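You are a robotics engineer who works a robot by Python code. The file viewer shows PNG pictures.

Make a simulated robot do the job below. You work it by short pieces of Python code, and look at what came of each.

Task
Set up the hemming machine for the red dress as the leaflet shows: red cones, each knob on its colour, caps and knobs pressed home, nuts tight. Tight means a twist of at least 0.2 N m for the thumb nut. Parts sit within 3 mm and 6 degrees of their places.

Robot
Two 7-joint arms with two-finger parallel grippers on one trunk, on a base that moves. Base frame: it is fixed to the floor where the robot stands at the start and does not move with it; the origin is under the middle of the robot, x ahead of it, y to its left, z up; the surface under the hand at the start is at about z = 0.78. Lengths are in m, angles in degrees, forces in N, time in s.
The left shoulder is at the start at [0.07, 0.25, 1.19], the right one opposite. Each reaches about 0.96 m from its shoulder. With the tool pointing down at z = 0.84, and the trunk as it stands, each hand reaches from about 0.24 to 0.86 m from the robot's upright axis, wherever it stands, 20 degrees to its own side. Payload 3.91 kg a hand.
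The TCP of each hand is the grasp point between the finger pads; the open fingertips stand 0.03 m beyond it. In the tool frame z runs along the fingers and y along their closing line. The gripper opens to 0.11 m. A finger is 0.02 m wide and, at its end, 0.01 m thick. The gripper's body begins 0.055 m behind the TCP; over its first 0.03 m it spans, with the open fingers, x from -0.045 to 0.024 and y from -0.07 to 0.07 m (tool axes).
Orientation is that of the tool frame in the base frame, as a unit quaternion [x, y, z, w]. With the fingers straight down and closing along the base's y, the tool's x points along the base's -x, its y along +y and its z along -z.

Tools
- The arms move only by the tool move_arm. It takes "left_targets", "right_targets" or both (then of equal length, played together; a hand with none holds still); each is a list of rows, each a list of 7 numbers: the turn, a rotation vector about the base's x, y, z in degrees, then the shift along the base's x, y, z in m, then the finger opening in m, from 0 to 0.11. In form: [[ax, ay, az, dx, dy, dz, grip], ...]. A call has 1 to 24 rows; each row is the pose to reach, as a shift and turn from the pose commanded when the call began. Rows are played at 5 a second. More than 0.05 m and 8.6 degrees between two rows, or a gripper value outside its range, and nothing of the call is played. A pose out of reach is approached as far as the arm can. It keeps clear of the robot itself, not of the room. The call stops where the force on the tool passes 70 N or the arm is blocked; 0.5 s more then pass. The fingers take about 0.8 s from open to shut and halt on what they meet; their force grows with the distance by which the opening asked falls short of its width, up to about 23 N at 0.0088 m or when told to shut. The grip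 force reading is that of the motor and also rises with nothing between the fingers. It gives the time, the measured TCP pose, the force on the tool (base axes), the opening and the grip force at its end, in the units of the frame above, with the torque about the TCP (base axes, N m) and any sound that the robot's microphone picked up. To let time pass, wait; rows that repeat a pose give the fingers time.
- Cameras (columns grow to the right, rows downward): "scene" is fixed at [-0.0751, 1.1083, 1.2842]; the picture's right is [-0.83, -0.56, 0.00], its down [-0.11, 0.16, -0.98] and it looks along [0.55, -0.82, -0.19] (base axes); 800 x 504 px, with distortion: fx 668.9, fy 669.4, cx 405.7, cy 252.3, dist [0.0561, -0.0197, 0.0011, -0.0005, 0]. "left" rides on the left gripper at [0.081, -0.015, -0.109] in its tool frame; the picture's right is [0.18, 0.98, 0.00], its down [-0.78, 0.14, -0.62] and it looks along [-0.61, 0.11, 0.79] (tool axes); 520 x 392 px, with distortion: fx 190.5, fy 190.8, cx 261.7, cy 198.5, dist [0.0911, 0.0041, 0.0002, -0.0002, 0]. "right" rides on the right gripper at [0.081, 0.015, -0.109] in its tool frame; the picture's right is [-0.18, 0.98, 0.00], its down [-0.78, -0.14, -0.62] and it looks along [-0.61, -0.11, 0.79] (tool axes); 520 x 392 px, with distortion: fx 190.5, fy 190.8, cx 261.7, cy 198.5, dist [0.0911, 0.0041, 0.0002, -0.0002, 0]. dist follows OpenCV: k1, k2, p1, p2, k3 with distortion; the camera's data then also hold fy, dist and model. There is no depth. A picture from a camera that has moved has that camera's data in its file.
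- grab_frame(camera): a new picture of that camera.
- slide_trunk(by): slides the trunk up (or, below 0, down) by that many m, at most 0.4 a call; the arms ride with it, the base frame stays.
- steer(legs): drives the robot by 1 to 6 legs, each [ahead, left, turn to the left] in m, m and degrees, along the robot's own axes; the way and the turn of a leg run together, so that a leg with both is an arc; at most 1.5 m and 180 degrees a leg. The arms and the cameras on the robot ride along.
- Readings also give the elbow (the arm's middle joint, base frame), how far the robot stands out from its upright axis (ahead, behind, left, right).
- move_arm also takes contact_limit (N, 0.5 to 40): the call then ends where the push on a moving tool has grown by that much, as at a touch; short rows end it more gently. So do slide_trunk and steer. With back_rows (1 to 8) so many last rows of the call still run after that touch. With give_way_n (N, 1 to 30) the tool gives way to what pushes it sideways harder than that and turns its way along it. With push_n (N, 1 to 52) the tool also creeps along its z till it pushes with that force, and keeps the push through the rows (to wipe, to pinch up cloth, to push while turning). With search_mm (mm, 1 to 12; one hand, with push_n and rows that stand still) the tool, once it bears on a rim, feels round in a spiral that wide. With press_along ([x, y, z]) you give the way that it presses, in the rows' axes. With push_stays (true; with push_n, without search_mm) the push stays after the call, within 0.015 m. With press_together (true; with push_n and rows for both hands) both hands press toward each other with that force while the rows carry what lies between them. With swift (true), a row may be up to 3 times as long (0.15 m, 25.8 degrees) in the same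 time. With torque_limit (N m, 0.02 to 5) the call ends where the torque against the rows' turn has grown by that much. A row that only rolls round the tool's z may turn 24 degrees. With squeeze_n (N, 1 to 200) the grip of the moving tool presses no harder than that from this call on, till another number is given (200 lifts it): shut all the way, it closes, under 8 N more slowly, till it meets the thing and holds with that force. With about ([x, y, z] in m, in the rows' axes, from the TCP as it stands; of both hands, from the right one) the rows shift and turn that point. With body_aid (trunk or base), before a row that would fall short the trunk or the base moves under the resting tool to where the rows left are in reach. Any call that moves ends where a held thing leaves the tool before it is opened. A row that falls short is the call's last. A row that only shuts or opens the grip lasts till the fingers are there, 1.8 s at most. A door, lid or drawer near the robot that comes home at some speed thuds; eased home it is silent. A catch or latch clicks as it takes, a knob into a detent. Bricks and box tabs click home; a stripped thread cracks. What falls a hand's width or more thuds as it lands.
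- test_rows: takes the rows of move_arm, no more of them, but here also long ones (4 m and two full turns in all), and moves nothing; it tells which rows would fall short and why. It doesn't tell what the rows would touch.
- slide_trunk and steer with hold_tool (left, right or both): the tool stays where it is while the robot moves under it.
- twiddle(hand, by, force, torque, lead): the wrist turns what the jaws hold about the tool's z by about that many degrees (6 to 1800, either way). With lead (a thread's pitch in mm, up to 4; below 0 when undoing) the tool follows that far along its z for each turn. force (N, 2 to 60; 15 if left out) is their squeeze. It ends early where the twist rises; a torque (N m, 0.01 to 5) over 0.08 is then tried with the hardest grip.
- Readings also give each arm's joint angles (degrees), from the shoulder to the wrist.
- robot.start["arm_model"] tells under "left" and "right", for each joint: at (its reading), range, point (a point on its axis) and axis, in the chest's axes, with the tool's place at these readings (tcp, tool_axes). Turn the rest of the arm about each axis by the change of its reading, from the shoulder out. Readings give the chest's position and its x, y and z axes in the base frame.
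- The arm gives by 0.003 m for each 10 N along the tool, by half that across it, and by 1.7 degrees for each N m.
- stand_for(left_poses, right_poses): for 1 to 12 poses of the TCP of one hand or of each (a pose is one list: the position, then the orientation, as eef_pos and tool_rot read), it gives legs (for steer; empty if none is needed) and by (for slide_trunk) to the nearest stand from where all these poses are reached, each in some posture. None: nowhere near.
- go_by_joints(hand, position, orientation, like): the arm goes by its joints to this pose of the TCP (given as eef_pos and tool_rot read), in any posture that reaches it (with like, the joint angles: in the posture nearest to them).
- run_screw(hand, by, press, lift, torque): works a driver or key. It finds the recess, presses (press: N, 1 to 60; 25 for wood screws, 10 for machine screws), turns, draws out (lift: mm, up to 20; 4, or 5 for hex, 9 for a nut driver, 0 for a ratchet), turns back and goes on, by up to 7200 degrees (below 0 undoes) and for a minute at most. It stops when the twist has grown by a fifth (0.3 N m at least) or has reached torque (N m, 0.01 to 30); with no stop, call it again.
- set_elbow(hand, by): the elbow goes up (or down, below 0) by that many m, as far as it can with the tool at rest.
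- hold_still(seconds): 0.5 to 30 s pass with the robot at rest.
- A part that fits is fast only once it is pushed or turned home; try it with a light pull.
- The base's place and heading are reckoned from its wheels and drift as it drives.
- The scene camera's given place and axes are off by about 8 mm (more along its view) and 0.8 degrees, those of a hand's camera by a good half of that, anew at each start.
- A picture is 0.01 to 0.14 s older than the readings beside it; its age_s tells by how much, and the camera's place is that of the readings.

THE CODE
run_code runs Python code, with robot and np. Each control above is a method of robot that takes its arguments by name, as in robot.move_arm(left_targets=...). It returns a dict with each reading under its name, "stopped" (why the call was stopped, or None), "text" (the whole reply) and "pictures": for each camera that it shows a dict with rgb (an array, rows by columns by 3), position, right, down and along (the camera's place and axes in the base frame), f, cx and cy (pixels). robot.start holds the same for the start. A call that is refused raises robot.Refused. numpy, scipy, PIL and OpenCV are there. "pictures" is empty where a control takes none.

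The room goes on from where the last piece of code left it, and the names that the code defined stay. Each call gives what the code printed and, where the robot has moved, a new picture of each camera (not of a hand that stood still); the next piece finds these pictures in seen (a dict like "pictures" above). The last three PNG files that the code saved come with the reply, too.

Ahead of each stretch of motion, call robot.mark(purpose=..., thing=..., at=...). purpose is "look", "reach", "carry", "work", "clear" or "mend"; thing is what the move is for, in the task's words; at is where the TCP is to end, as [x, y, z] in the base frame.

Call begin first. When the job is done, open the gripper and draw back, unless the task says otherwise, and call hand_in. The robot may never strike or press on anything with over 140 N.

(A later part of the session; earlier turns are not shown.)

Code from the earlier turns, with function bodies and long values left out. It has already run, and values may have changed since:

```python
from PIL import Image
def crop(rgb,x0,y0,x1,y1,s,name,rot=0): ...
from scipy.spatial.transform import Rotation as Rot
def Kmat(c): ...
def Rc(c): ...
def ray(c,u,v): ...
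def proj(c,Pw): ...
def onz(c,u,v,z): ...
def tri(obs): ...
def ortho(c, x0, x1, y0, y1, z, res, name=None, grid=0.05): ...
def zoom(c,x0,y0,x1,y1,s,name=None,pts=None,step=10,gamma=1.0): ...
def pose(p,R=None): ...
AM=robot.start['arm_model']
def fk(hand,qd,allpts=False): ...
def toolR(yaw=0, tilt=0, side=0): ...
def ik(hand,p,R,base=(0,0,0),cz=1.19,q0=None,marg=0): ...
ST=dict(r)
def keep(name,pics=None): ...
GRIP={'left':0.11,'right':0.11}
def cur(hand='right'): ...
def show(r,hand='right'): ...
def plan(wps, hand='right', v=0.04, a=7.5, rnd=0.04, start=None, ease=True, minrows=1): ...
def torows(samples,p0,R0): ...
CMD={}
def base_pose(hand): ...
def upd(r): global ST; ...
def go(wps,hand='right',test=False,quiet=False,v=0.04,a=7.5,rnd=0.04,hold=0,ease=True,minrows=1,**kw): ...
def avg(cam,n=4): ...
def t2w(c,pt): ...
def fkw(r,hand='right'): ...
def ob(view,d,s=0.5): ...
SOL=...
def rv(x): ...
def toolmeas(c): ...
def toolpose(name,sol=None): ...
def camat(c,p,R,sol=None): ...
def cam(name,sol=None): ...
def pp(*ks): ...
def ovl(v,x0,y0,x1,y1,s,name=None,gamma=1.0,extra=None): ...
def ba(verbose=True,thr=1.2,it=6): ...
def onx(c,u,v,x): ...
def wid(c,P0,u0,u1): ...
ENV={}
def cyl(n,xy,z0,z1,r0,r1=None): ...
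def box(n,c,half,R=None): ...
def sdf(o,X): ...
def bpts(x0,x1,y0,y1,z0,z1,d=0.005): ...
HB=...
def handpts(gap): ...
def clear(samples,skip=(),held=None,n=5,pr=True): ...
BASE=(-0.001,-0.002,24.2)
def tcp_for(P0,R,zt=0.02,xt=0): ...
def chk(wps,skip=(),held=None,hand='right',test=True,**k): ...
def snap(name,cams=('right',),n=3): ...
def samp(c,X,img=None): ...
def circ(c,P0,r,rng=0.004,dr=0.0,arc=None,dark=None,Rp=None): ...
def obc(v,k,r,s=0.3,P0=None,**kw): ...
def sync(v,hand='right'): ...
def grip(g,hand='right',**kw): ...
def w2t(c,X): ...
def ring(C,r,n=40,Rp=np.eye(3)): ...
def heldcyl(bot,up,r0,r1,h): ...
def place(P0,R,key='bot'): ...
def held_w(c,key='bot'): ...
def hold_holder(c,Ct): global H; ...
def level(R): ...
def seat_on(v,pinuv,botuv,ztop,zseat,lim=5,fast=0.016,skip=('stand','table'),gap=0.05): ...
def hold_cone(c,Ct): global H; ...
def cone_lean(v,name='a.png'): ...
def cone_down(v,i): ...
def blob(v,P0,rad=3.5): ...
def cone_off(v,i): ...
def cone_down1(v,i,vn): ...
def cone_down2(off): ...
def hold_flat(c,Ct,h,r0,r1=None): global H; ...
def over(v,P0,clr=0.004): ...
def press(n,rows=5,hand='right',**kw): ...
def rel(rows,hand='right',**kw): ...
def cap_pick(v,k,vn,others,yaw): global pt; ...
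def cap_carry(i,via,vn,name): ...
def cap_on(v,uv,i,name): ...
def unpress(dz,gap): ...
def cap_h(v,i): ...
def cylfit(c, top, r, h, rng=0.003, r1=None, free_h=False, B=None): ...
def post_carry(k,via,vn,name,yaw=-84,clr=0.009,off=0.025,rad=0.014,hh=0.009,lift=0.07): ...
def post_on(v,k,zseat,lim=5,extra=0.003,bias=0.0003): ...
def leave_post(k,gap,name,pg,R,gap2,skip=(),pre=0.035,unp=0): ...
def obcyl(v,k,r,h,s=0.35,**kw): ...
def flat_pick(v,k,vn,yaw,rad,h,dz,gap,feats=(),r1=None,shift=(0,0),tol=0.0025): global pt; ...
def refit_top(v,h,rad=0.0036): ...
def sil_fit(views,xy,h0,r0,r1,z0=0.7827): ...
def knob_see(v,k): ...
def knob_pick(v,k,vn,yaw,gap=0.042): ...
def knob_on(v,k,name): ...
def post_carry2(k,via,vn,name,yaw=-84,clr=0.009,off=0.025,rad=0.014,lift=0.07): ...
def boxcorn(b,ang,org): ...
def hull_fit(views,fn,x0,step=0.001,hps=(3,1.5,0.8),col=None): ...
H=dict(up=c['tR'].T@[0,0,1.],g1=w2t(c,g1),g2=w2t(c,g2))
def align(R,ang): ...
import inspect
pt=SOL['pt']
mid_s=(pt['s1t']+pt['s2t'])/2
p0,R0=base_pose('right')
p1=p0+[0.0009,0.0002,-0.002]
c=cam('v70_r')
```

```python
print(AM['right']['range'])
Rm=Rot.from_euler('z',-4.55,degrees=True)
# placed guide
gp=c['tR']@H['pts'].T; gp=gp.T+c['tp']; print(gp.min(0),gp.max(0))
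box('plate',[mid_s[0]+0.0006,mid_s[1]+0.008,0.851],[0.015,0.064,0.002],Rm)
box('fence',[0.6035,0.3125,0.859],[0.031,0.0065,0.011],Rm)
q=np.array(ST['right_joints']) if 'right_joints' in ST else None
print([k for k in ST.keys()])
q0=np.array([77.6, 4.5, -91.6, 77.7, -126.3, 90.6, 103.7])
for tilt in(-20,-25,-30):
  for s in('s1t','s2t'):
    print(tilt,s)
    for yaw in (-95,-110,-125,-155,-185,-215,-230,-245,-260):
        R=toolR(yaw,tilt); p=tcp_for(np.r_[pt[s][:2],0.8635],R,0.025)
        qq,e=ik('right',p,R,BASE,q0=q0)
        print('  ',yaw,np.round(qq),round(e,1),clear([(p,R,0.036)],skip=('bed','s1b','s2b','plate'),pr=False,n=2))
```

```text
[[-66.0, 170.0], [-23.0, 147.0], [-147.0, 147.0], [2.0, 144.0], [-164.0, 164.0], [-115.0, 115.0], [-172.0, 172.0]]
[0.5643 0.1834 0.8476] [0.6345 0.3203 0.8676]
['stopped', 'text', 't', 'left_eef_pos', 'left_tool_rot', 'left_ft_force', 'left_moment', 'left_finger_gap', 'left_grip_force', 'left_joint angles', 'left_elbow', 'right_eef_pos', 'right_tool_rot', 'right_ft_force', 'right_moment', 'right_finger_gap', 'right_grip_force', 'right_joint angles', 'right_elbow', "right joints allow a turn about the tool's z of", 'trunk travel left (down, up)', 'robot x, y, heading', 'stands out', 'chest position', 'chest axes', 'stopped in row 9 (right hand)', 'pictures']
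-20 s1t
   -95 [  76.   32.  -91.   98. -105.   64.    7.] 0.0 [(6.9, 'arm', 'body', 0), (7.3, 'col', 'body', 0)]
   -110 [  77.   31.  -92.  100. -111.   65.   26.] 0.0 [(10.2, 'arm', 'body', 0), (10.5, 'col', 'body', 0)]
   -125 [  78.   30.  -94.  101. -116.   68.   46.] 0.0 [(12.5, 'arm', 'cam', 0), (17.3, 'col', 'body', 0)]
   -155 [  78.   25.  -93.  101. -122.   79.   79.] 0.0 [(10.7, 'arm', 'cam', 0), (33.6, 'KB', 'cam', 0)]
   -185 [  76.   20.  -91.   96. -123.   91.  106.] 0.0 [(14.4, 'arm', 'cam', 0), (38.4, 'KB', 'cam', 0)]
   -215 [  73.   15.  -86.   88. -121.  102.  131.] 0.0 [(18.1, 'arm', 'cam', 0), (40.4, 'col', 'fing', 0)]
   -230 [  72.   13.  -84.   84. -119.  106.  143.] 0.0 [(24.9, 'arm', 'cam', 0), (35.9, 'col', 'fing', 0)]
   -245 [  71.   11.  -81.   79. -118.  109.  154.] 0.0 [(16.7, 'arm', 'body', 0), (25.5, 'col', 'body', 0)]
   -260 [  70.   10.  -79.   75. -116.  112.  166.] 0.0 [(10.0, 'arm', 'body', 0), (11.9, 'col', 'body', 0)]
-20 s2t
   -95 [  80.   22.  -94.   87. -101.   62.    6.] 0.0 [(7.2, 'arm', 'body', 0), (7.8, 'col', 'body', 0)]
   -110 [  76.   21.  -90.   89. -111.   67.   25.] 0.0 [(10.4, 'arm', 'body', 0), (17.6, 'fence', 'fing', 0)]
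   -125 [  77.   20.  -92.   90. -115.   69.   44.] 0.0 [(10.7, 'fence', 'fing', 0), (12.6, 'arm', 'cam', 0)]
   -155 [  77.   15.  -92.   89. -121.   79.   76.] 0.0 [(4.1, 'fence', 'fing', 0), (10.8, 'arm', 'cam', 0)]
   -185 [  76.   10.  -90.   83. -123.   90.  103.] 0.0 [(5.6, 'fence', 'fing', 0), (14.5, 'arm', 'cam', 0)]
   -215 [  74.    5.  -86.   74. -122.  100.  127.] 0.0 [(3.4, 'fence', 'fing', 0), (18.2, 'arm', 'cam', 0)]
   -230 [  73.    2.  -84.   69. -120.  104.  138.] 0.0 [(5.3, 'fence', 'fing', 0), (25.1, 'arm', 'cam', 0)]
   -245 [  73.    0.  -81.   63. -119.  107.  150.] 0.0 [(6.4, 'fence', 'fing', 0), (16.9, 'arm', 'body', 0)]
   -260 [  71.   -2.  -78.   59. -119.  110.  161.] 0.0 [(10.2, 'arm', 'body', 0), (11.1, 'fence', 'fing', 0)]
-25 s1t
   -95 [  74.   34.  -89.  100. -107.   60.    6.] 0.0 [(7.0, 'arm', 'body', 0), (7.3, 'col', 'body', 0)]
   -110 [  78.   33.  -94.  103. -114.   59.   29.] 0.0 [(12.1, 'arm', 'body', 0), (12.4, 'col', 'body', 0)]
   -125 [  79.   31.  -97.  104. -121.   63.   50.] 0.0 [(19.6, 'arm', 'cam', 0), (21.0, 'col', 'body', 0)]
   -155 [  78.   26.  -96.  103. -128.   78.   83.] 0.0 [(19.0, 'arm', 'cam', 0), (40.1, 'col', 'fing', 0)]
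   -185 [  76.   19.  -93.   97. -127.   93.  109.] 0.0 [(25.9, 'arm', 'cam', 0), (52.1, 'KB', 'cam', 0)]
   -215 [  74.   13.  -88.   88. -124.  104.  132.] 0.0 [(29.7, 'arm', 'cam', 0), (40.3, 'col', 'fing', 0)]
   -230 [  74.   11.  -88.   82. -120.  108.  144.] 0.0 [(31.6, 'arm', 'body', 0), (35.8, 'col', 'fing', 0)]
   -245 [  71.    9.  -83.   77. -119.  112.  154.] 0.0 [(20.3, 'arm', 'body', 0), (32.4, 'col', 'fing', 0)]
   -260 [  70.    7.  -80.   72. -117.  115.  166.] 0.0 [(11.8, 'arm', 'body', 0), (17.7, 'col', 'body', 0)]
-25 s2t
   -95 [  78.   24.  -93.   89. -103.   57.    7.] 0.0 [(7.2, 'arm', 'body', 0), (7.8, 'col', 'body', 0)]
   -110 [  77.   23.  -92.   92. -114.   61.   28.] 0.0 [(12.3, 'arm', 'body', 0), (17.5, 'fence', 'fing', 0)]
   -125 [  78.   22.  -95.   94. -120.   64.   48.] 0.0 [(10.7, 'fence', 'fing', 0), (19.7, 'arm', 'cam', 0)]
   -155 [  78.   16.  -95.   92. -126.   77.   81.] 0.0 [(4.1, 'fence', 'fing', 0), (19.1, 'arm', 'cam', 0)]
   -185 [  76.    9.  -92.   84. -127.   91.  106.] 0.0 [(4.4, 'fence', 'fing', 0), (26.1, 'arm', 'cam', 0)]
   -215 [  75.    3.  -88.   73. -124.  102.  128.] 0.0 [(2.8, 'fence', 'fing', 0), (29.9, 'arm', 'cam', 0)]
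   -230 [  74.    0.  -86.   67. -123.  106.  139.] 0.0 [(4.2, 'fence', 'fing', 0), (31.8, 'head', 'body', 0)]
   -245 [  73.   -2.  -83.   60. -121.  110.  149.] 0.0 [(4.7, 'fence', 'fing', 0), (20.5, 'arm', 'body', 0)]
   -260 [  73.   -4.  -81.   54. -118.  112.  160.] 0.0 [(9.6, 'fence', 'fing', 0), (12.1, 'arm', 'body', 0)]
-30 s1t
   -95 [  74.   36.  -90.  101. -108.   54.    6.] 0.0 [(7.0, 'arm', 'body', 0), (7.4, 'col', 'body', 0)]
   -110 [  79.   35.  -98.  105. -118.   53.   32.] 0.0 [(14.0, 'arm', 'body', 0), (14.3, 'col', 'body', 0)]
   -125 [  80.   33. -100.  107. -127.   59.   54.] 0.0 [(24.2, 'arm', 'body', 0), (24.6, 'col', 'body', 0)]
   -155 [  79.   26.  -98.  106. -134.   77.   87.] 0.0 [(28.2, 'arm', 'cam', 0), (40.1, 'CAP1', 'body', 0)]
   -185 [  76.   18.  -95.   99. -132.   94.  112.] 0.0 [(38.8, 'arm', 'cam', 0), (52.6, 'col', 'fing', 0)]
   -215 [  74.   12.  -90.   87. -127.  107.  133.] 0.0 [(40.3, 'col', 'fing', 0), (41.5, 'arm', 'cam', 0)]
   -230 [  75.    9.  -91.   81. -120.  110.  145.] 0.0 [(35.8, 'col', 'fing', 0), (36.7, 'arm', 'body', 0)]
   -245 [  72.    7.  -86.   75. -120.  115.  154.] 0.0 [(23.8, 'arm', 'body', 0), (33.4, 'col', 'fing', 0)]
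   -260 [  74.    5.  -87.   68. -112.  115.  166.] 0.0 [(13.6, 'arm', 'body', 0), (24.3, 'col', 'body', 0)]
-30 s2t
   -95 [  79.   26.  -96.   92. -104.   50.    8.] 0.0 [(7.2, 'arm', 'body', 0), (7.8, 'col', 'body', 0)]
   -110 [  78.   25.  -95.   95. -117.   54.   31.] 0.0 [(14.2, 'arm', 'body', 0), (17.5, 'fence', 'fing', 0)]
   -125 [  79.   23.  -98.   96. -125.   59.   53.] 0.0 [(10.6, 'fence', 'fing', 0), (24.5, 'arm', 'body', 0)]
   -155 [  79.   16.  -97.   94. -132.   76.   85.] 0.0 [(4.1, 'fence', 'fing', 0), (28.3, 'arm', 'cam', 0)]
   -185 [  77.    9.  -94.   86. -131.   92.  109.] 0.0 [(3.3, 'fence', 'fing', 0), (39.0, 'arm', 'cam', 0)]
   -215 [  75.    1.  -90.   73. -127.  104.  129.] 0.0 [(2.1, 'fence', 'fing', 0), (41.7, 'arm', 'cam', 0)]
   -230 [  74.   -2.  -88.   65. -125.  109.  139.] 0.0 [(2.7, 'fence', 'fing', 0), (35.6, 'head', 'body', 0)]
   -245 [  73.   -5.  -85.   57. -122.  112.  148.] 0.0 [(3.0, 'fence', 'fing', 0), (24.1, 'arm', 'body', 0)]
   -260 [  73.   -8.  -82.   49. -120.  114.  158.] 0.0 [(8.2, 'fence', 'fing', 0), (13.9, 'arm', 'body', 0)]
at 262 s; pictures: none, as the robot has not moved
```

```python
for k in('nut1','nut2'):
    print(k,pt[k])
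    for yaw in (10,0,-15,-30,-45,-60,-90,-110,-135,-160,-180):
        R=toolR(yaw,-25); p=tcp_for(np.r_[pt[k][:2],0.7827+0.0105],R,0.025)
        qq,e=ik('right',p,R,BASE,q0=[40,40,-70,110,-100,70,-40-(yaw+90)])
        print('  ',yaw,np.round(qq),round(e,1),round(R.apply(handpts(0.04)['fing'])[:,2].min()+p[2]-0.7827,4),clear([(p,R,0.04)],skip=(k,),pr=False,n=2))
for v in ('v11_r','v12_r','v23_r','v24_r','v28_r','v51_r','v1_r'):
    cc=cam(v); print(v,np.round(cc['tp'],3),np.round(proj(cc,pt['nut1']),0),np.round(proj(cc,pt['nut2']),0))
```

```text
nut1 [ 0.4163 -0.3018  0.7978]
   10 [  37.   90.  -74.  123.  -92.   76. -135.] 0.0 0.002 [(2.7, 'rim', 'fing', 0), (3.2, 'table', 'fing', 0)]
   0 [  36.   92.  -74.  122.  -88.   72. -129.] 0.0 0.002 [(3.2, 'table', 'fing', 0), (6.0, 'rim', 'fing', 0)]
   -15 [  37.   95.  -76.  122.  -83.   65. -121.] 0.0 0.002 [(2.7, 'rim', 'fing', 0), (3.2, 'table', 'fing', 0)]
   -30 [  37.   98.  -79.  122.  -79.   58. -112.] 0.0 0.002 [(-0.5, 'rim', 'fing', 0), (3.2, 'table', 'fing', 0)]
   -45 [  38.  101.  -83.  122.  -76.   50. -103.] 0.0 0.002 [(-2.0, 'rim', 'fing', 0), (3.2, 'table', 'fing', 0)]
   -60 [ 19. 104. -70. 124. -70.  37. -96.] 0.0 0.002 [(-2.7, 'rim', 'fing', 0), (3.2, 'table', 'fing', 0)]
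   -90 [ -43.   31.   40.  128. -108.   92.  -70.] 0.0 0.002 [(-2.9, 'rim', 'fing', 0), (3.2, 'table', 'fing', 0)]
   -110 [  37.  109.  -95.  132. -110.   15.  -20.] 0.0 0.002 [(-2.8, 'rim', 'fing', 0), (3.2, 'table', 'fing', 0)]
   -135 [  60.  111. -117.  137. -147.   25.   33.] 0.0 0.002 [(-2.2, 'rim', 'fing', 0), (3.2, 'table', 'fing', 0)]
   -160 [  74.  111. -130.  142. -164.   41.   68.] 0.0 0.002 [(-1.6, 'rim', 'fing', 0), (3.2, 'table', 'fing', 0)]
   -180 [  95.  113. -147.  144. -164.   57.   81.] 2.2 0.002 [(3.2, 'table', 'fing', 0), (6.7, 'rim', 'fing', 0)]
nut2 [ 0.4844 -0.5293  0.7979]
   10 [  88.  102. -120.   96.  -90.   83. -172.] 3.7 0.002 [(3.2, 'table', 'fing', 0), (26.7, 'bar', 'body', 0)]
   0 [  39.  101.  -82.   93.  -75.   72. -169.] 0.0 0.002 [(3.2, 'table', 'fing', 0), (27.2, 'bar', 'body', 0)]
   -15 [  41.  101.  -85.   90.  -68.   71. -161.] 0.0 0.002 [(3.2, 'table', 'fing', 0), (23.4, 'cK', 'body', 0)]
   -30 [  43.  102.  -89.   89.  -61.   68. -153.] 0.0 0.002 [(3.2, 'table', 'fing', 0), (9.3, 'cK', 'body', 0)]
   -45 [  47.  104.  -94.   88.  -55.   65. -145.] 0.0 0.002 [(3.2, 'table', 'fing', 0), (18.6, 'cK', 'body', 0)]
   -60 [  50.  106.  -97.   88.  -49.   61. -136.] 0.0 0.002 [(3.2, 'table', 'fing', 0), (22.4, 'cK', 'body', 0)]
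   -90 [  58.  111. -107.   92.  -43.   50. -115.] 0.0 0.002 [(3.2, 'table', 'fing', 0), (9.5, 'cK', 'body', 0)]
   -110 [  60.  114. -110.   97.  -42.   40.  -99.] 0.0 0.002 [(3.2, 'table', 'fing', 0), (33.0, 'cK', 'body', 0)]
   -135 [  -1.  115.  -79.  104. -140.  -24.   35.] 0.0 0.002 [(3.2, 'table', 'fing', 0), (50.7, 'bar', 'fing', 0)]
   -160 [  20.  116.  -92.  111. -118.   -7.   31.] 0.0 0.002 [(3.2, 'table', 'fing', 0), (44.0, 'bar', 'fing', 0)]
   -180 [  49.  118. -107.  115. -138.   14.   61.] 0.0 0.002 [(3.2, 'table', 'fing', 0), (40.1, 'bar', 'fing', 0)]
v11_r [ 0.487 -0.603  0.873] [[ -7. 222.]] [[199. 179.]]
v12_r [ 0.49  -0.604  0.82 ] [[-122.  249.]] [[172. 187.]]
v23_r [ 0.621 -0.662  0.938] [[  3. 237.]] [[163. 233.]]
v24_r [ 0.621 -0.661  0.88 ] [[-82. 266.]] [[136. 255.]]
v28_r [ 0.547 -0.547  0.855] [[-11304. -16070.]] [[186. 144.]]
v51_r [ 0.461 -0.372  0.85 ] [[178.  74.]] [[291. 257.]]
v1_r [ 0.534 -0.137  1.132] [[165. -34.]] [[-24. -47.]]
at 262 s; pictures: none, as the robot has not moved
```

```python
p0,R0=cur()
Rn=toolR(-10,-25); pg=tcp_for(np.r_[pt['nut1'][:2],0.7827+0.0105],Rn,0.025)
W1=[(p0+[0,0,0.0005],R0,0.028,0.02),(p0+[-0.016,0.001,0.04],R0,0.03,0.02),(np.array([0.535,0.25,0.99]),toolR(-160,-22),0.04),(np.array([0.52,0.05,1.02]),toolR(-105,-15),0.042),(np.array([0.46,-0.2,0.95]),toolR(-40,-20),0.042),(pg+[0.004,0.004,0.07],Rn,0.042),(pg+[0,0,0.035],Rn,0.042,0.02)]
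GRIP['right']=0.028
chk(W1[1:],skip=('bed','plate','s1b','s2b'))
GRIP['right']=0.0
```

```text
clear [(7.2, 'fence', 'fing', 0), (23.2, 'nut1', 'fing', 28), (33.5, 'arm', 'cam', 0), (34.7, 'rim', 'fing', 28), (36.0, 'head', 'cam', 0)]
29 rows; every row is in reach
at 262 s; pictures: scene
```

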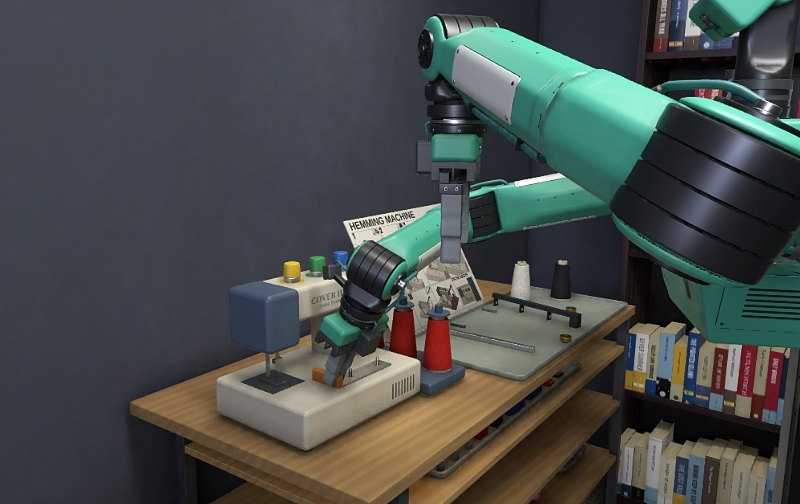

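```python
robot.mark(purpose='clear',thing='hem guide',at=[float(x) for x in W1[1][0]])
grip(0.028)
robot.mark(purpose='reach',thing='thumb nut',at=[float(x) for x in pg])
r=go(W1[1:])
snap('v71',['right'])
c=cam('v71_r'); u,v=proj(c,pt['nut1'])[0]; print(u,v)
ovl('v71_r',int(u)-50,int(v)-40,int(u)+50,int(v)+50,9,'a.png')
```

```text
t 263.0 pos [0.5802 0.3146 0.8848] z [ 0.4246 -0.0341 -0.9048] x [ 0.902  -0.0702  0.4259] F [0.6, 0.5, 0.3] M [0.04, -0.01, -0.03] gap 0.0279 gf 0.1 
   q [77.6, 4.5, -91.6, 77.6, -126.3, 90.7, 103.6] stopped: None
   > right joints allow a turn about the tool's z of: [90.0, -280.0]
t 270.7 pos [ 0.4284 -0.3043  0.8525] z [-0.4205  0.0744 -0.9042] x [-0.8902  0.1589  0.427 ] F [0.2, -0.7, 0.1] M [-0.01, 0.02, -0.01] gap 0.0415 gf 0.1 
   q [59.8, 97.7, -91.3, 125.0, -82.3, 74.9, -123.3] stopped: None
   > right joints allow a turn about the tool's z of: [290.0, -40.0]
260.7998531266631 169.0913834534239
at 271 s; pictures: scene, right, a.png
```

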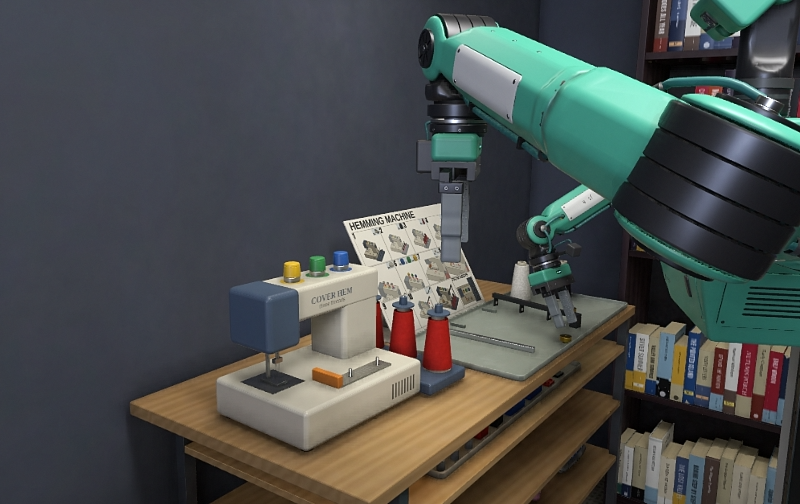

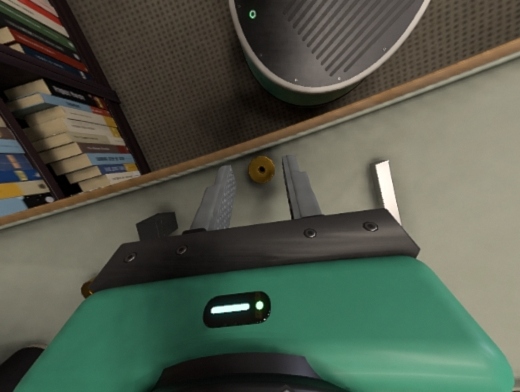

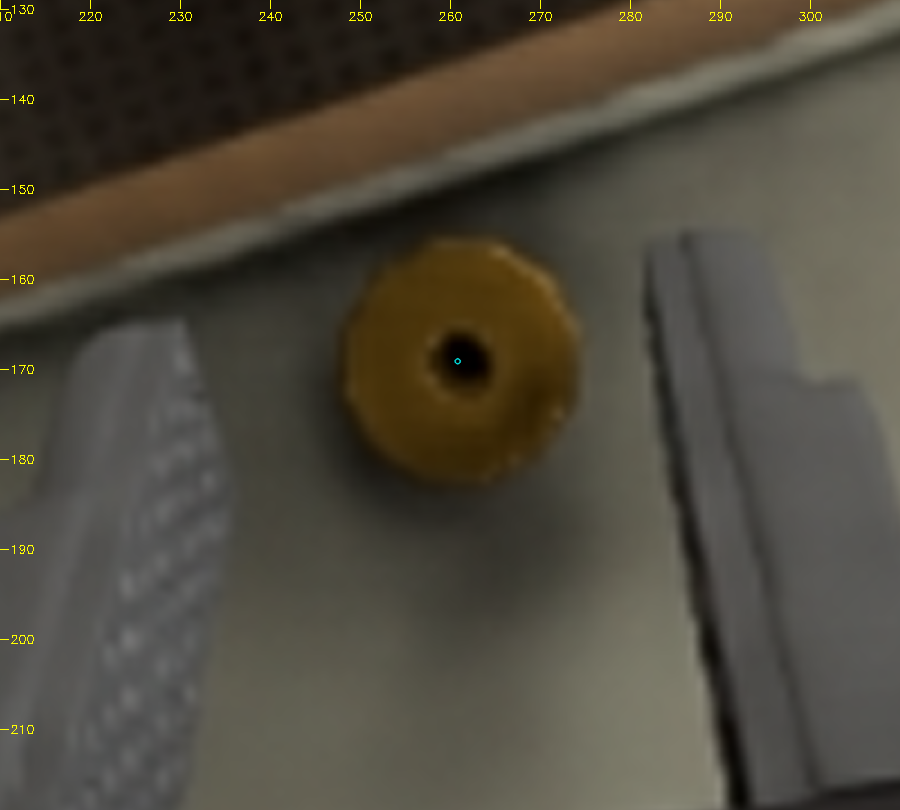

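```python
ob('v71_r',{'nut1':(261.2,169.0,0.3)}); ba(False); pt=SOL['pt']; print(pt['nut1'])
from scipy.ndimage import map_coordinates
def nutshape(c,C,rmin=0.010,rmax=0.017):
    img=c['rgb'].astype(float); f=(img[...,0]-img[...,2])/(img.sum(2)+15)
    th=np.radians(np.arange(0,360,3)); rr=np.arange(rmin,rmax,0.0001); out=[]
    for t in th:
        X=np.array(C)+np.c_[rr*np.cos(t),rr*np.sin(t),0*rr]; uv=proj(c,X)
        s=map_coordinates(f,[uv[:,1]-0.5+OFF,uv[:,0]-0.5+OFF],order=3); h=(s[:8].mean()+s[-8:].mean())/2
        i=np.argmax(s<h); out.append(rr[i])
    out=np.array(out); A=np.c_[np.ones_like(th),np.cos(th),np.sin(th),np.cos(12*th),np.sin(12*th)]
    x=np.linalg.lstsq(A,out,rcond=None)[0]
    print('r',x[0],'off',x[1:3],'amp',np.hypot(x[3],x[4]),'corner at',np.degrees(np.arctan2(x[4],x[3]))/12)
    return x,out
OFF=0.5
x,out=nutshape(cam('v71_r'),pt['nut1'])
```

```text
v68_r rms 0.67 [('s1b', [1.2, -0.5]), ('s2b', [1.1, -0.6])]
[ 0.4163 -0.3017  0.7978]
r 0.013125833333333316 off [ 0.0002 -0.0007] amp 9.190438373971034e-05 corner at -2.4371023222220116
at 271 s; pictures: none, as the robot has not moved
```

```python
sync('v71_r')
Rn=toolR(-14,-25); pg=tcp_for(np.r_[pt['nut1'][:2]+[0.0001,-0.0003],0.7827+0.0105],Rn,0.025)
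clear([(pg,Rn,0.038)],skip=('nut1',))
r=go([(pg+[0,0,0.016],Rn,0.038,0.012),(pg,Rn,0.038,0.006)],rnd=0.005,contact_limit=6)
if not r['stopped']:
    grip(0.012)
snap('v72',['right'])
c=cam('v72_r'); u,v=proj(c,pt['nut1'])[0]; print(u,v)
ovl('v72_r',int(u)-50,int(v)-40,int(u)+50,int(v)+50,9,'a.png')
```

```text
clear [(2.7, 'rim', 'fing', 0), (3.2, 'table', 'fing', 0), (57.9, 'bar', 'body', 0), (71.8, 'mast', 'fing', 0), (149.6, 'nut2', 'body', 0)]
t 272.7 pos [ 0.4246 -0.3043  0.8163] z [-0.4138  0.106  -0.9042] x [-0.8774  0.2184  0.4272] F [-0.2, 0.2, 0.2] M [0.0, 0.03, 0.03] gap 0.0387 gf 0.0 
   q [56.8, 95.5, -94.0, 122.3, -83.6, 68.4, -121.4] stopped: None
   > right joints allow a turn about the tool's z of: [290.0, -50.0]
t 273.2 pos [ 0.4246 -0.3047  0.8164] z [-0.4125  0.0998 -0.9055] x [-0.8784  0.2197  0.4244] F [0.0, -0.5, 0.7] M [-0.04, -0.02, 0.03] gap 0.026 gf 23.1 
   q [56.7, 95.5, -93.9, 122.5, -84.2, 68.5, -120.9] stopped: None
   > right joints allow a turn about the tool's z of: [290.0, -50.0]
258.7309274903406 175.25695755394122
at 273 s; pictures: scene, right, a.png
```

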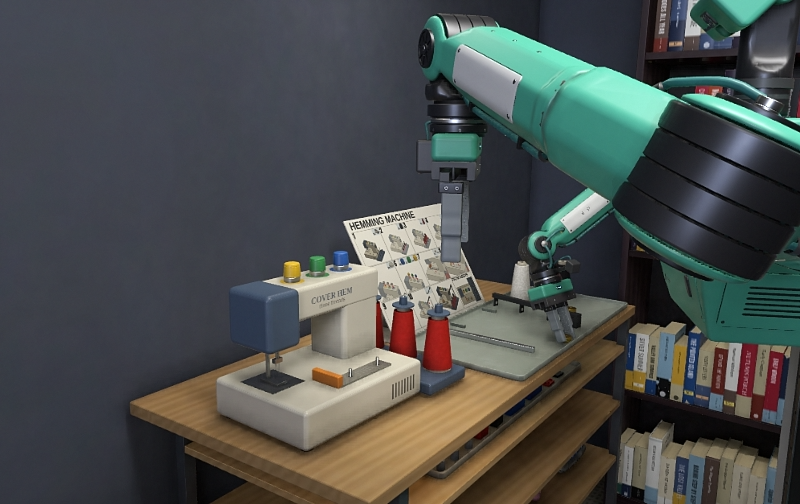

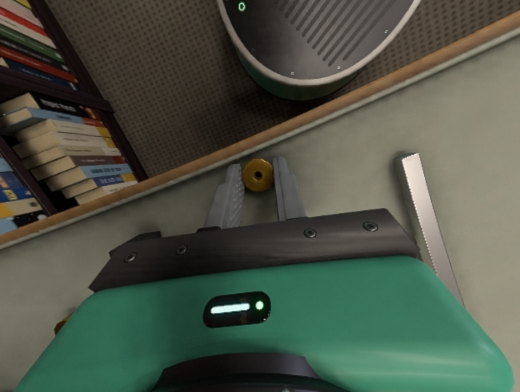

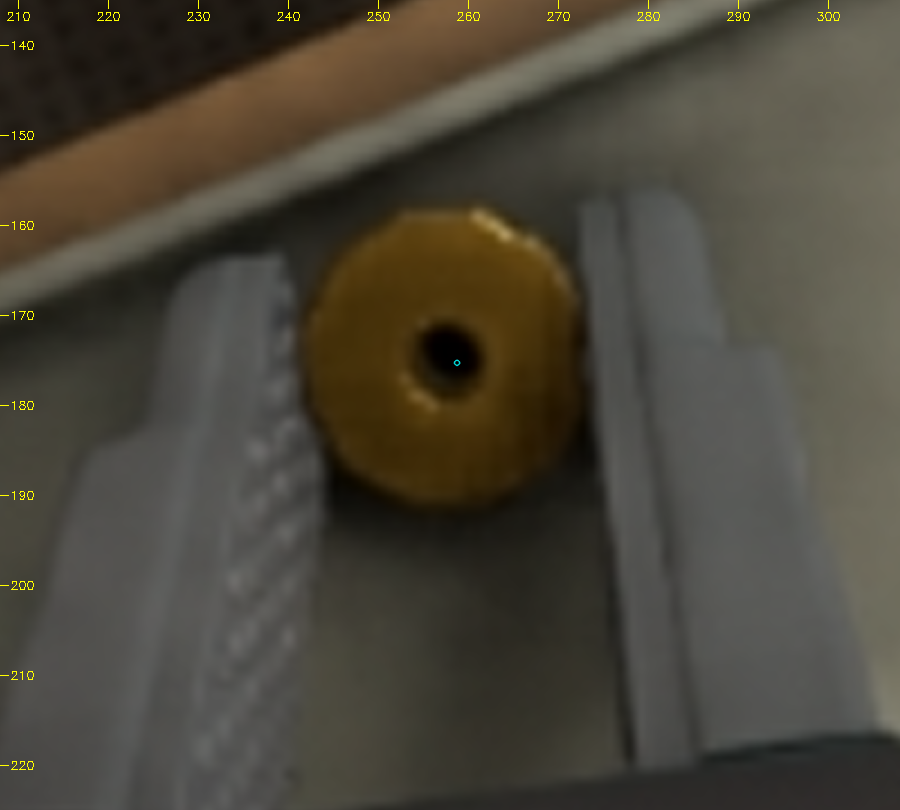

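```python
c=cam('v72_r')
Ct=onz(c,257.55,174.8,0.7978); print(Ct)
hold_flat(c,Ct,0.0151,0.0135); ENV.pop('nut1'); sync('v72_r')
Rs=level(toolR(-110,-25)); 
cs=np.array([np.cos(np.radians(70)),np.sin(np.radians(70)),0])
pH=place(pt['s1t']+[0,0,0.009]-0.024*cs,Rs)
p0,R0=base_pose('right')
W=[(p0+[0.002,0,0.04],R0,0.012,0.02),(np.array([0.46,-0.2,0.94]),toolR(-45,-22)),(np.array([0.54,0.03,1.0]),toolR(-95,-24)),(np.array([0.562,0.14,0.98]),Rs),(pH+[0,-0.005,0.03],Rs,0.012,0.025),(pH,Rs,0.012,0.012)]
chk(W,held=H['pts'],skip=(('held','table'),('fing','table'),'rim'))
```

```text
[ 0.4156 -0.3025  0.7978]
in hand [-0.0051  0.0004  0.0344] [ 0.4219 -0.0049 -0.9066]
clear [(13.8, 's1b', 'held', 21), (17.9, 'arm', 'body', 19), (20.0, 'col', 'body', 21), (21.6, 'plate', 'held', 21), (27.6, 'bed', 'held', 21)]
22 rows; every row is in reach
at 273 s; pictures: scene
```

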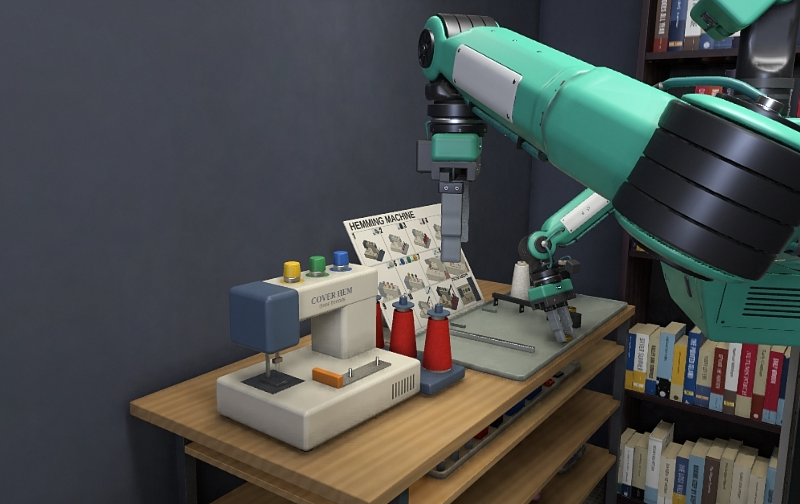

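```python
robot.mark(purpose='carry',thing='thumb nut',at=[float(x) for x in place(pt['s1t'],Rs)])
r=go(W)
snap('v73',['right'])
c=cam('v73_r'); u,v=proj(c,pt['s1t'])[0]; print(u,v)
ovl('v73_r',210,80,310,200,8,'a.png',extra=np.array([held_w(c,'top')]))
```

```text
t 278.1 pos [0.5685 0.1744 0.9067] z [ 0.1481  0.3945 -0.9069] x [0.3095 0.8524 0.4214] F [0.0, 0.0, -0.3] M [0.01, 0.0, -0.02] gap 0.026 gf 23.5 
   q [74.8, 37.1, -87.2, 108.1, -115.3, 65.3, 28.1] stopped: None
   > right joints allow a turn about the tool's z of: [190.0, -210.0]
255.7017318655154 147.04496143350093
at 278 s; pictures: scene, right, a.png
```

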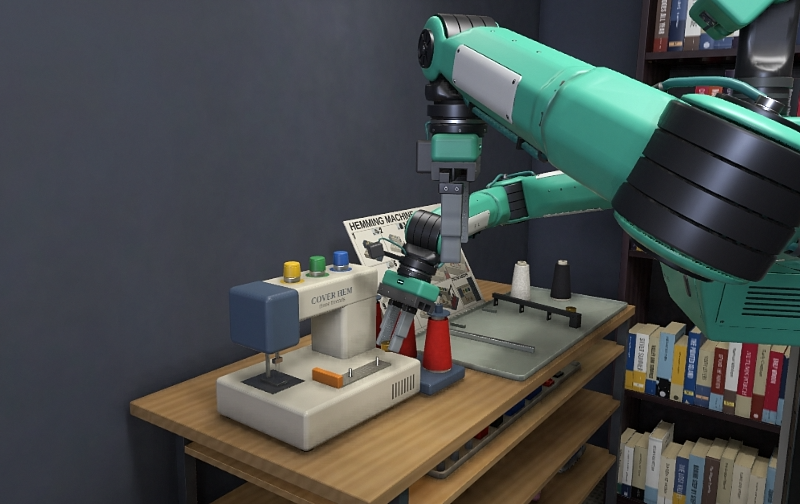

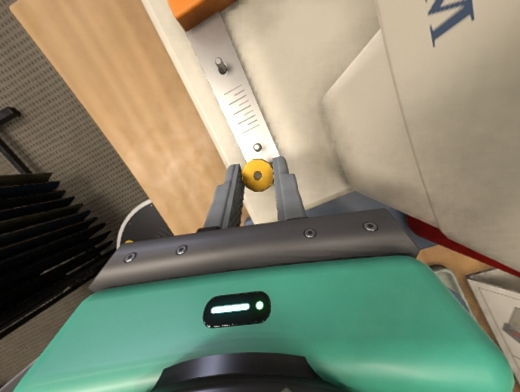

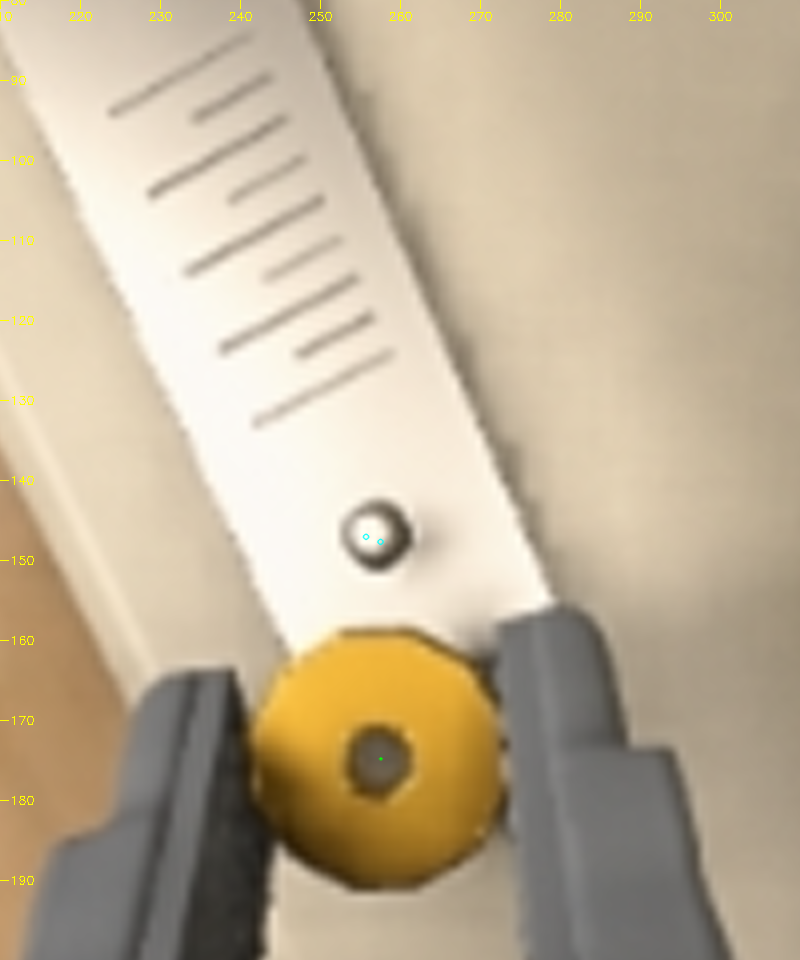

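```python
a=ovl('v73_r',205,46,235,76,18); b=ovl('v73_r',242,132,272,162,18)
Image.fromarray(np.hstack([a,b])).save('a.png')
x,out=nutshape(c,held_w(c,'top'))
```

```text
r 0.013073333333333317 off [-0.0004 -0.    ] amp 7.420137874390355e-05 corner at -11.522497922301106
at 278 s; pictures: a.png
```

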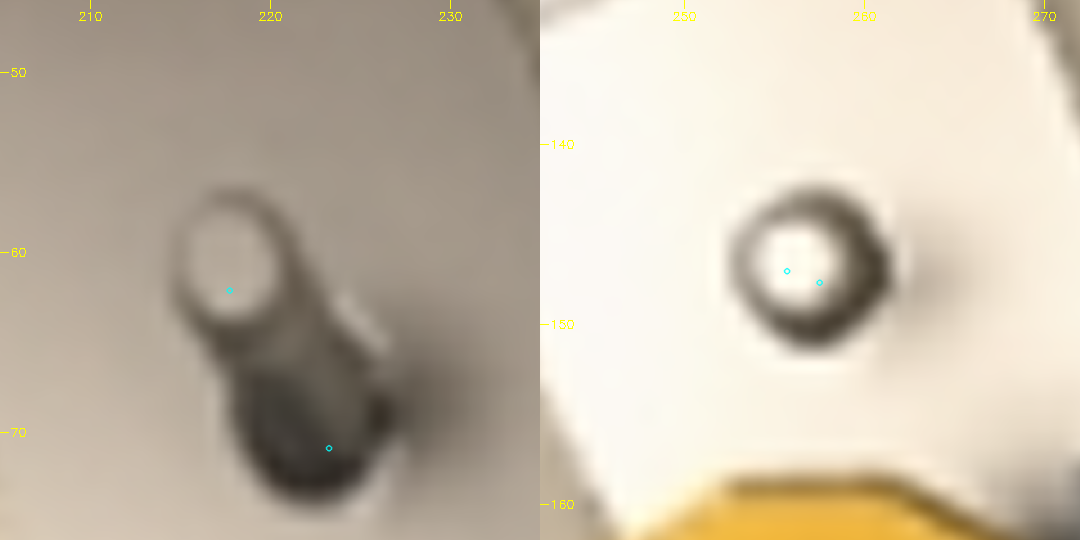

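```python
ob('v73_r',{'s2t':(217.8,60.4,0.4),'s1t':(256.3,146.6,0.3)}); ba(False); pt=SOL['pt']
c=cam('v73_r'); print(pt['s1t'],proj(c,pt['s1t']))
ztop=held_w(c,'top')[2]; d=(onz(c,257.35,175.0,ztop)-held_w(c,'top'))@c['tR']; print(d)
for k in('top','bot','pts'): H[k]=H[k]+d
sync('v73_r'); p0,R=base_pose('right'); R=level(R); tgt=place(pt['s1t']+[0,0,0.003],R); print('shift',(tgt-p0)*1000)
r=go([(np.r_[tgt[:2],tgt[2]+0.004],R,0.012,0.012),(tgt,R,0.012,0.004)],rnd=0.004,quiet=True)
r=go([(tgt+[0,0,-0.015],R,0.012,0.003)],contact_limit=4,ease=False)
snap('v74',['right'])
c=cam('v74_r'); print(held_w(c,'bot'))
ovl('v74_r',210,80,310,200,8,'a.png',extra=np.array([held_w(c,'top')]))
```

```text
v68_r rms 0.65 [('s1b', [1.3, -0.4]), ('s2b', [1.0, -0.6])]
[0.5799 0.2039 0.8657] [[256.1724 146.4702]]
[-0.0001 -0.0002 -0.0001]
shift [ 8.8181 21.0116 -4.0851]
t 281.3 pos [0.5764 0.1951 0.8894] z [ 0.1367  0.3978 -0.9072] x [0.3148 0.8509 0.4205] F [1.2, -1.9, 0.6] M [0.03, -0.02, -0.01] gap 0.0257 gf 23.2 
   q [73.6, 33.9, -87.3, 103.3, -115.4, 64.0, 26.6] stopped: stopped in row 6 (right hand): the force on the tool changed by as much as was asked; the commanded pose now lies on the row's line, as far along as the tool got
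   > right joints allow a turn about the tool's z of: [190.0, -210.0]
   > stopped in row 6 (right hand): the force on the tool changed by as much as was asked; the commanded pose now lies on the row's line, as far along as the tool got
[0.5798 0.2039 0.8564]
at 281 s; pictures: scene, right, a.png
```

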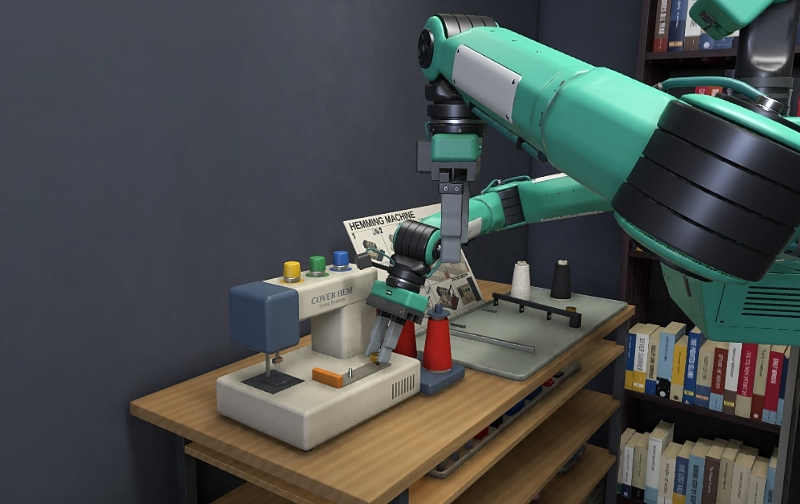

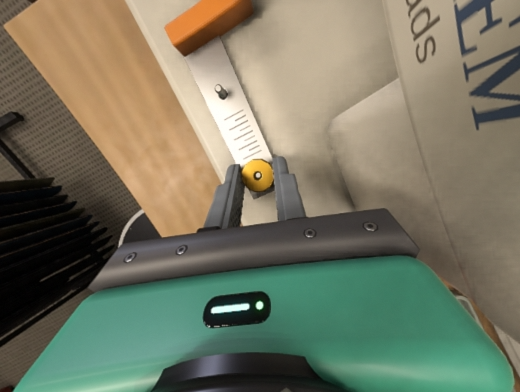

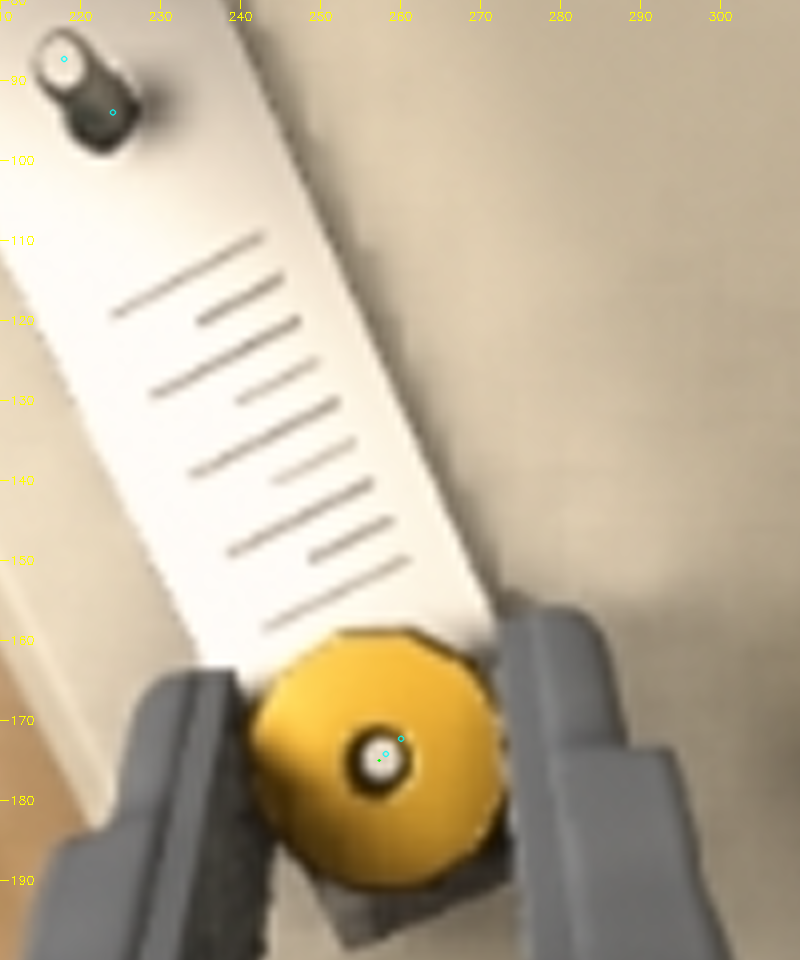

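```python
def ramp(total,n_ease=2,step=8.4):
    n=int(np.ceil(abs(total)/step))+1
    w=np.ones(n); w[0]=0.5; w[-1]=0.5
    return np.cumsum(w)/w.sum()*total
def axis_torque(r):
    p,R=cur(); a=R.apply(H['top']); F=np.array(r['right_ft_force']); M=np.array(r['right_moment'])
    return (M-np.cross(a,F))[2]
def yaw_of(R): x=R.apply([0,1,0]); return (np.degrees(np.arctan2(x[1],x[0]))-90+300)%360-300
def stroke(total,lim=0.25,push=3,step=8.4,**kw):
    p,R=cur(); a=R.apply(H['top']); g=GRIP['right']
    rows=[[0,0,float(t),0,0,0,g] for t in ramp(total,step=step)]
    k=dict(about=[float(x) for x in a],torque_limit=lim,**kw)
    if push: k.update(push_n=push,press_along=[0,0,-1])
    r=upd(robot.move_arm(right_targets=rows,**k)); CMD.pop('right',None); show(r,'right')
    p2,R2=cur(); print('turned',round(yaw_of(R2)-yaw_of(R),1),'yaw',round(yaw_of(R2),1),'nut top',np.round(p2+R2.apply(H['top']),4),'Tz',round(axis_torque(r),3)); return r
robot.mark(purpose='work',thing='thumb nut',at=[float(x) for x in place(np.r_[pt['s1t'][:2],0.855],toolR(-230,-25))])
r=stroke(-120)
snap('v75',['right'])
c=cam('v75_r'); print(held_w(c,'bot'))
ovl('v75_r',210,120,310,210,8,'a.png',extra=np.array([held_w(c,'top')]))
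```

```text
t 285.2 pos [0.5738 0.2111 0.8899] z [ 0.2776 -0.3236 -0.9046] x [ 0.5795 -0.6946  0.4263] F [0.4, -3.3, 2.8] M [-0.01, -0.01, 0.02] gap 0.0256 gf 23.0 
   q [65.1, 10.3, -74.2, 84.1, -132.8, 116.8, 137.9] stopped: None
   > right joints allow a turn about the tool's z of: [30.0, -320.0]
turned -119.9 yaw -230.0 nut top [0.5801 0.2036 0.8717] Tz 0.038
[0.5805 0.2037 0.8563]
at 285 s; pictures: scene, right, a.png
```

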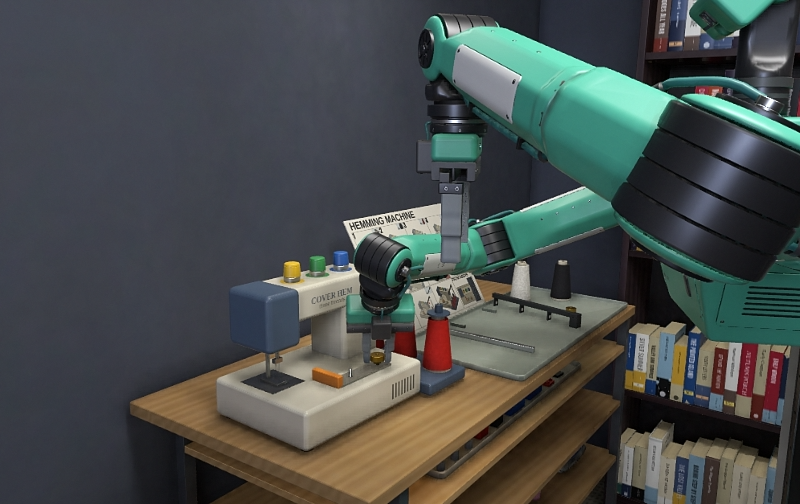

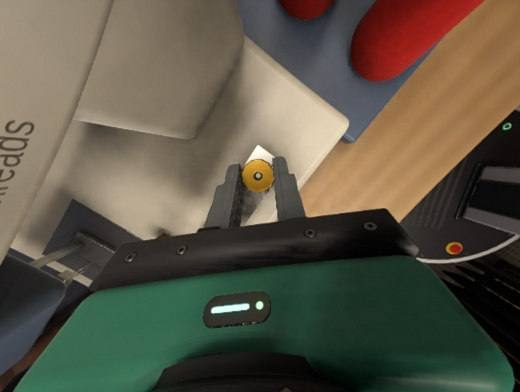

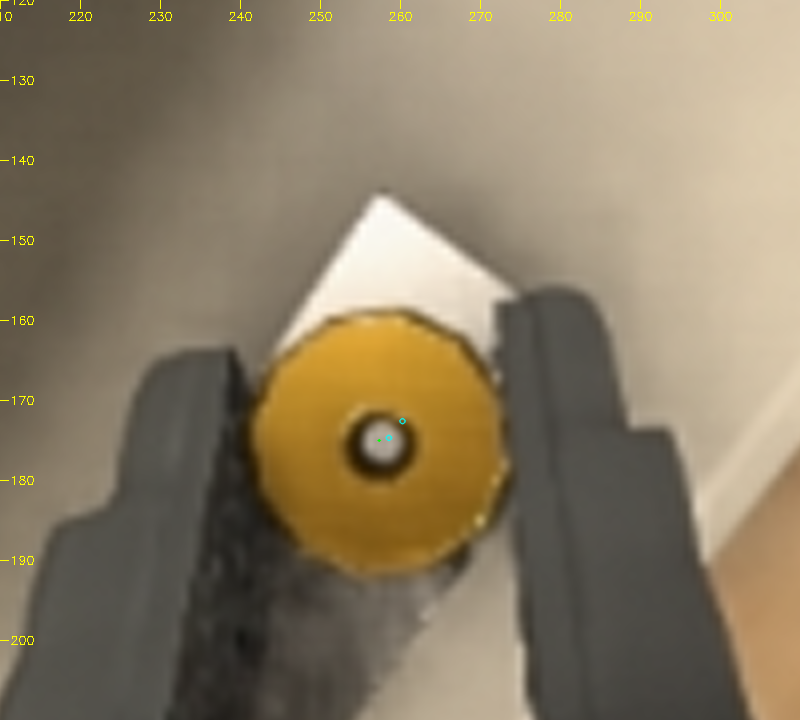

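```python
def back(S,yaw1=-110,zb=0.855,gap=0.035,dxy=(0,0)):
    upd(robot.move_arm(right_targets=[[0,0,0,0,0,0,gap]])); GRIP['right']=gap
    p,R=cur(); y0=yaw_of(R); a=R.apply(H['top'])
    R1=level(toolR(yaw1,-25)); R1=Rot.from_euler('z',yaw1-yaw_of(R1),degrees=True)*R1
    tgt=np.r_[S[0]+dxy[0],S[1]+dxy[1],zb+0.0151]; sh=tgt-(p+a)
    rvv=(R1*R.inv()).as_rotvec(degrees=True); fr=ramp(np.linalg.norm(rvv),step=8.4)/np.linalg.norm(rvv)
    rows=[[*map(float,rvv*f),*map(float,sh*f),gap] for f in fr]
    r=upd(robot.move_arm(right_targets=rows,about=[float(x) for x in a])); 
    p2,R2=cur(); print('back: free nut-top pos',np.round(p+a,4),'->',np.round(p2+R2.apply(H['top']),4),r['stopped'],np.round(r['right_ft_force'],1))
    if r['stopped']: return r
    r=upd(robot.move_arm(right_targets=[[0,0,0,0,0,0,0.012]])); GRIP['right']=0.012; CMD.pop('right',None)
    print('  shut: gap',r['right_finger_gap'],'F',np.round(r['right_ft_force'],1)); return r
r=back(pt['s1t'],zb=0.8555)
snap('v76',['right'])
if not r['stopped'] and abs(r['right_finger_gap']-0.026)<0.0015:
    r=stroke(-120)
snap('v77',['right'])
a=ovl('v76_r',230,150,285,205,10); b=ovl('v77_r',230,150,285,205,10)
Image.fromarray(np.hstack([a,b])).save('a.png')
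```

```text
back: free nut-top pos [0.5804 0.2031 0.8697] -> [0.5797 0.2045 0.8723] None [0.5 0.3 0.3]
  shut: gap 0.0253 F [ 1.2 -0.8  0.3]
t 294.8 pos [0.5738 0.2121 0.8904] z [ 0.2784 -0.3219 -0.9049] x [ 0.5795 -0.6951  0.4255] F [1.7, -1.0, 2.4] M [-0.21, 0.07, 0.06] gap 0.0253 gf 23.1 
   q [70.6, 11.4, -81.8, 84.2, -125.1, 112.1, 142.1] stopped: None
   > right joints allow a turn about the tool's z of: [30.0, -320.0]
turned -119.8 yaw -230.0 nut top [0.5801 0.2046 0.8722] Tz 0.054
at 295 s; pictures: scene, a.png
```

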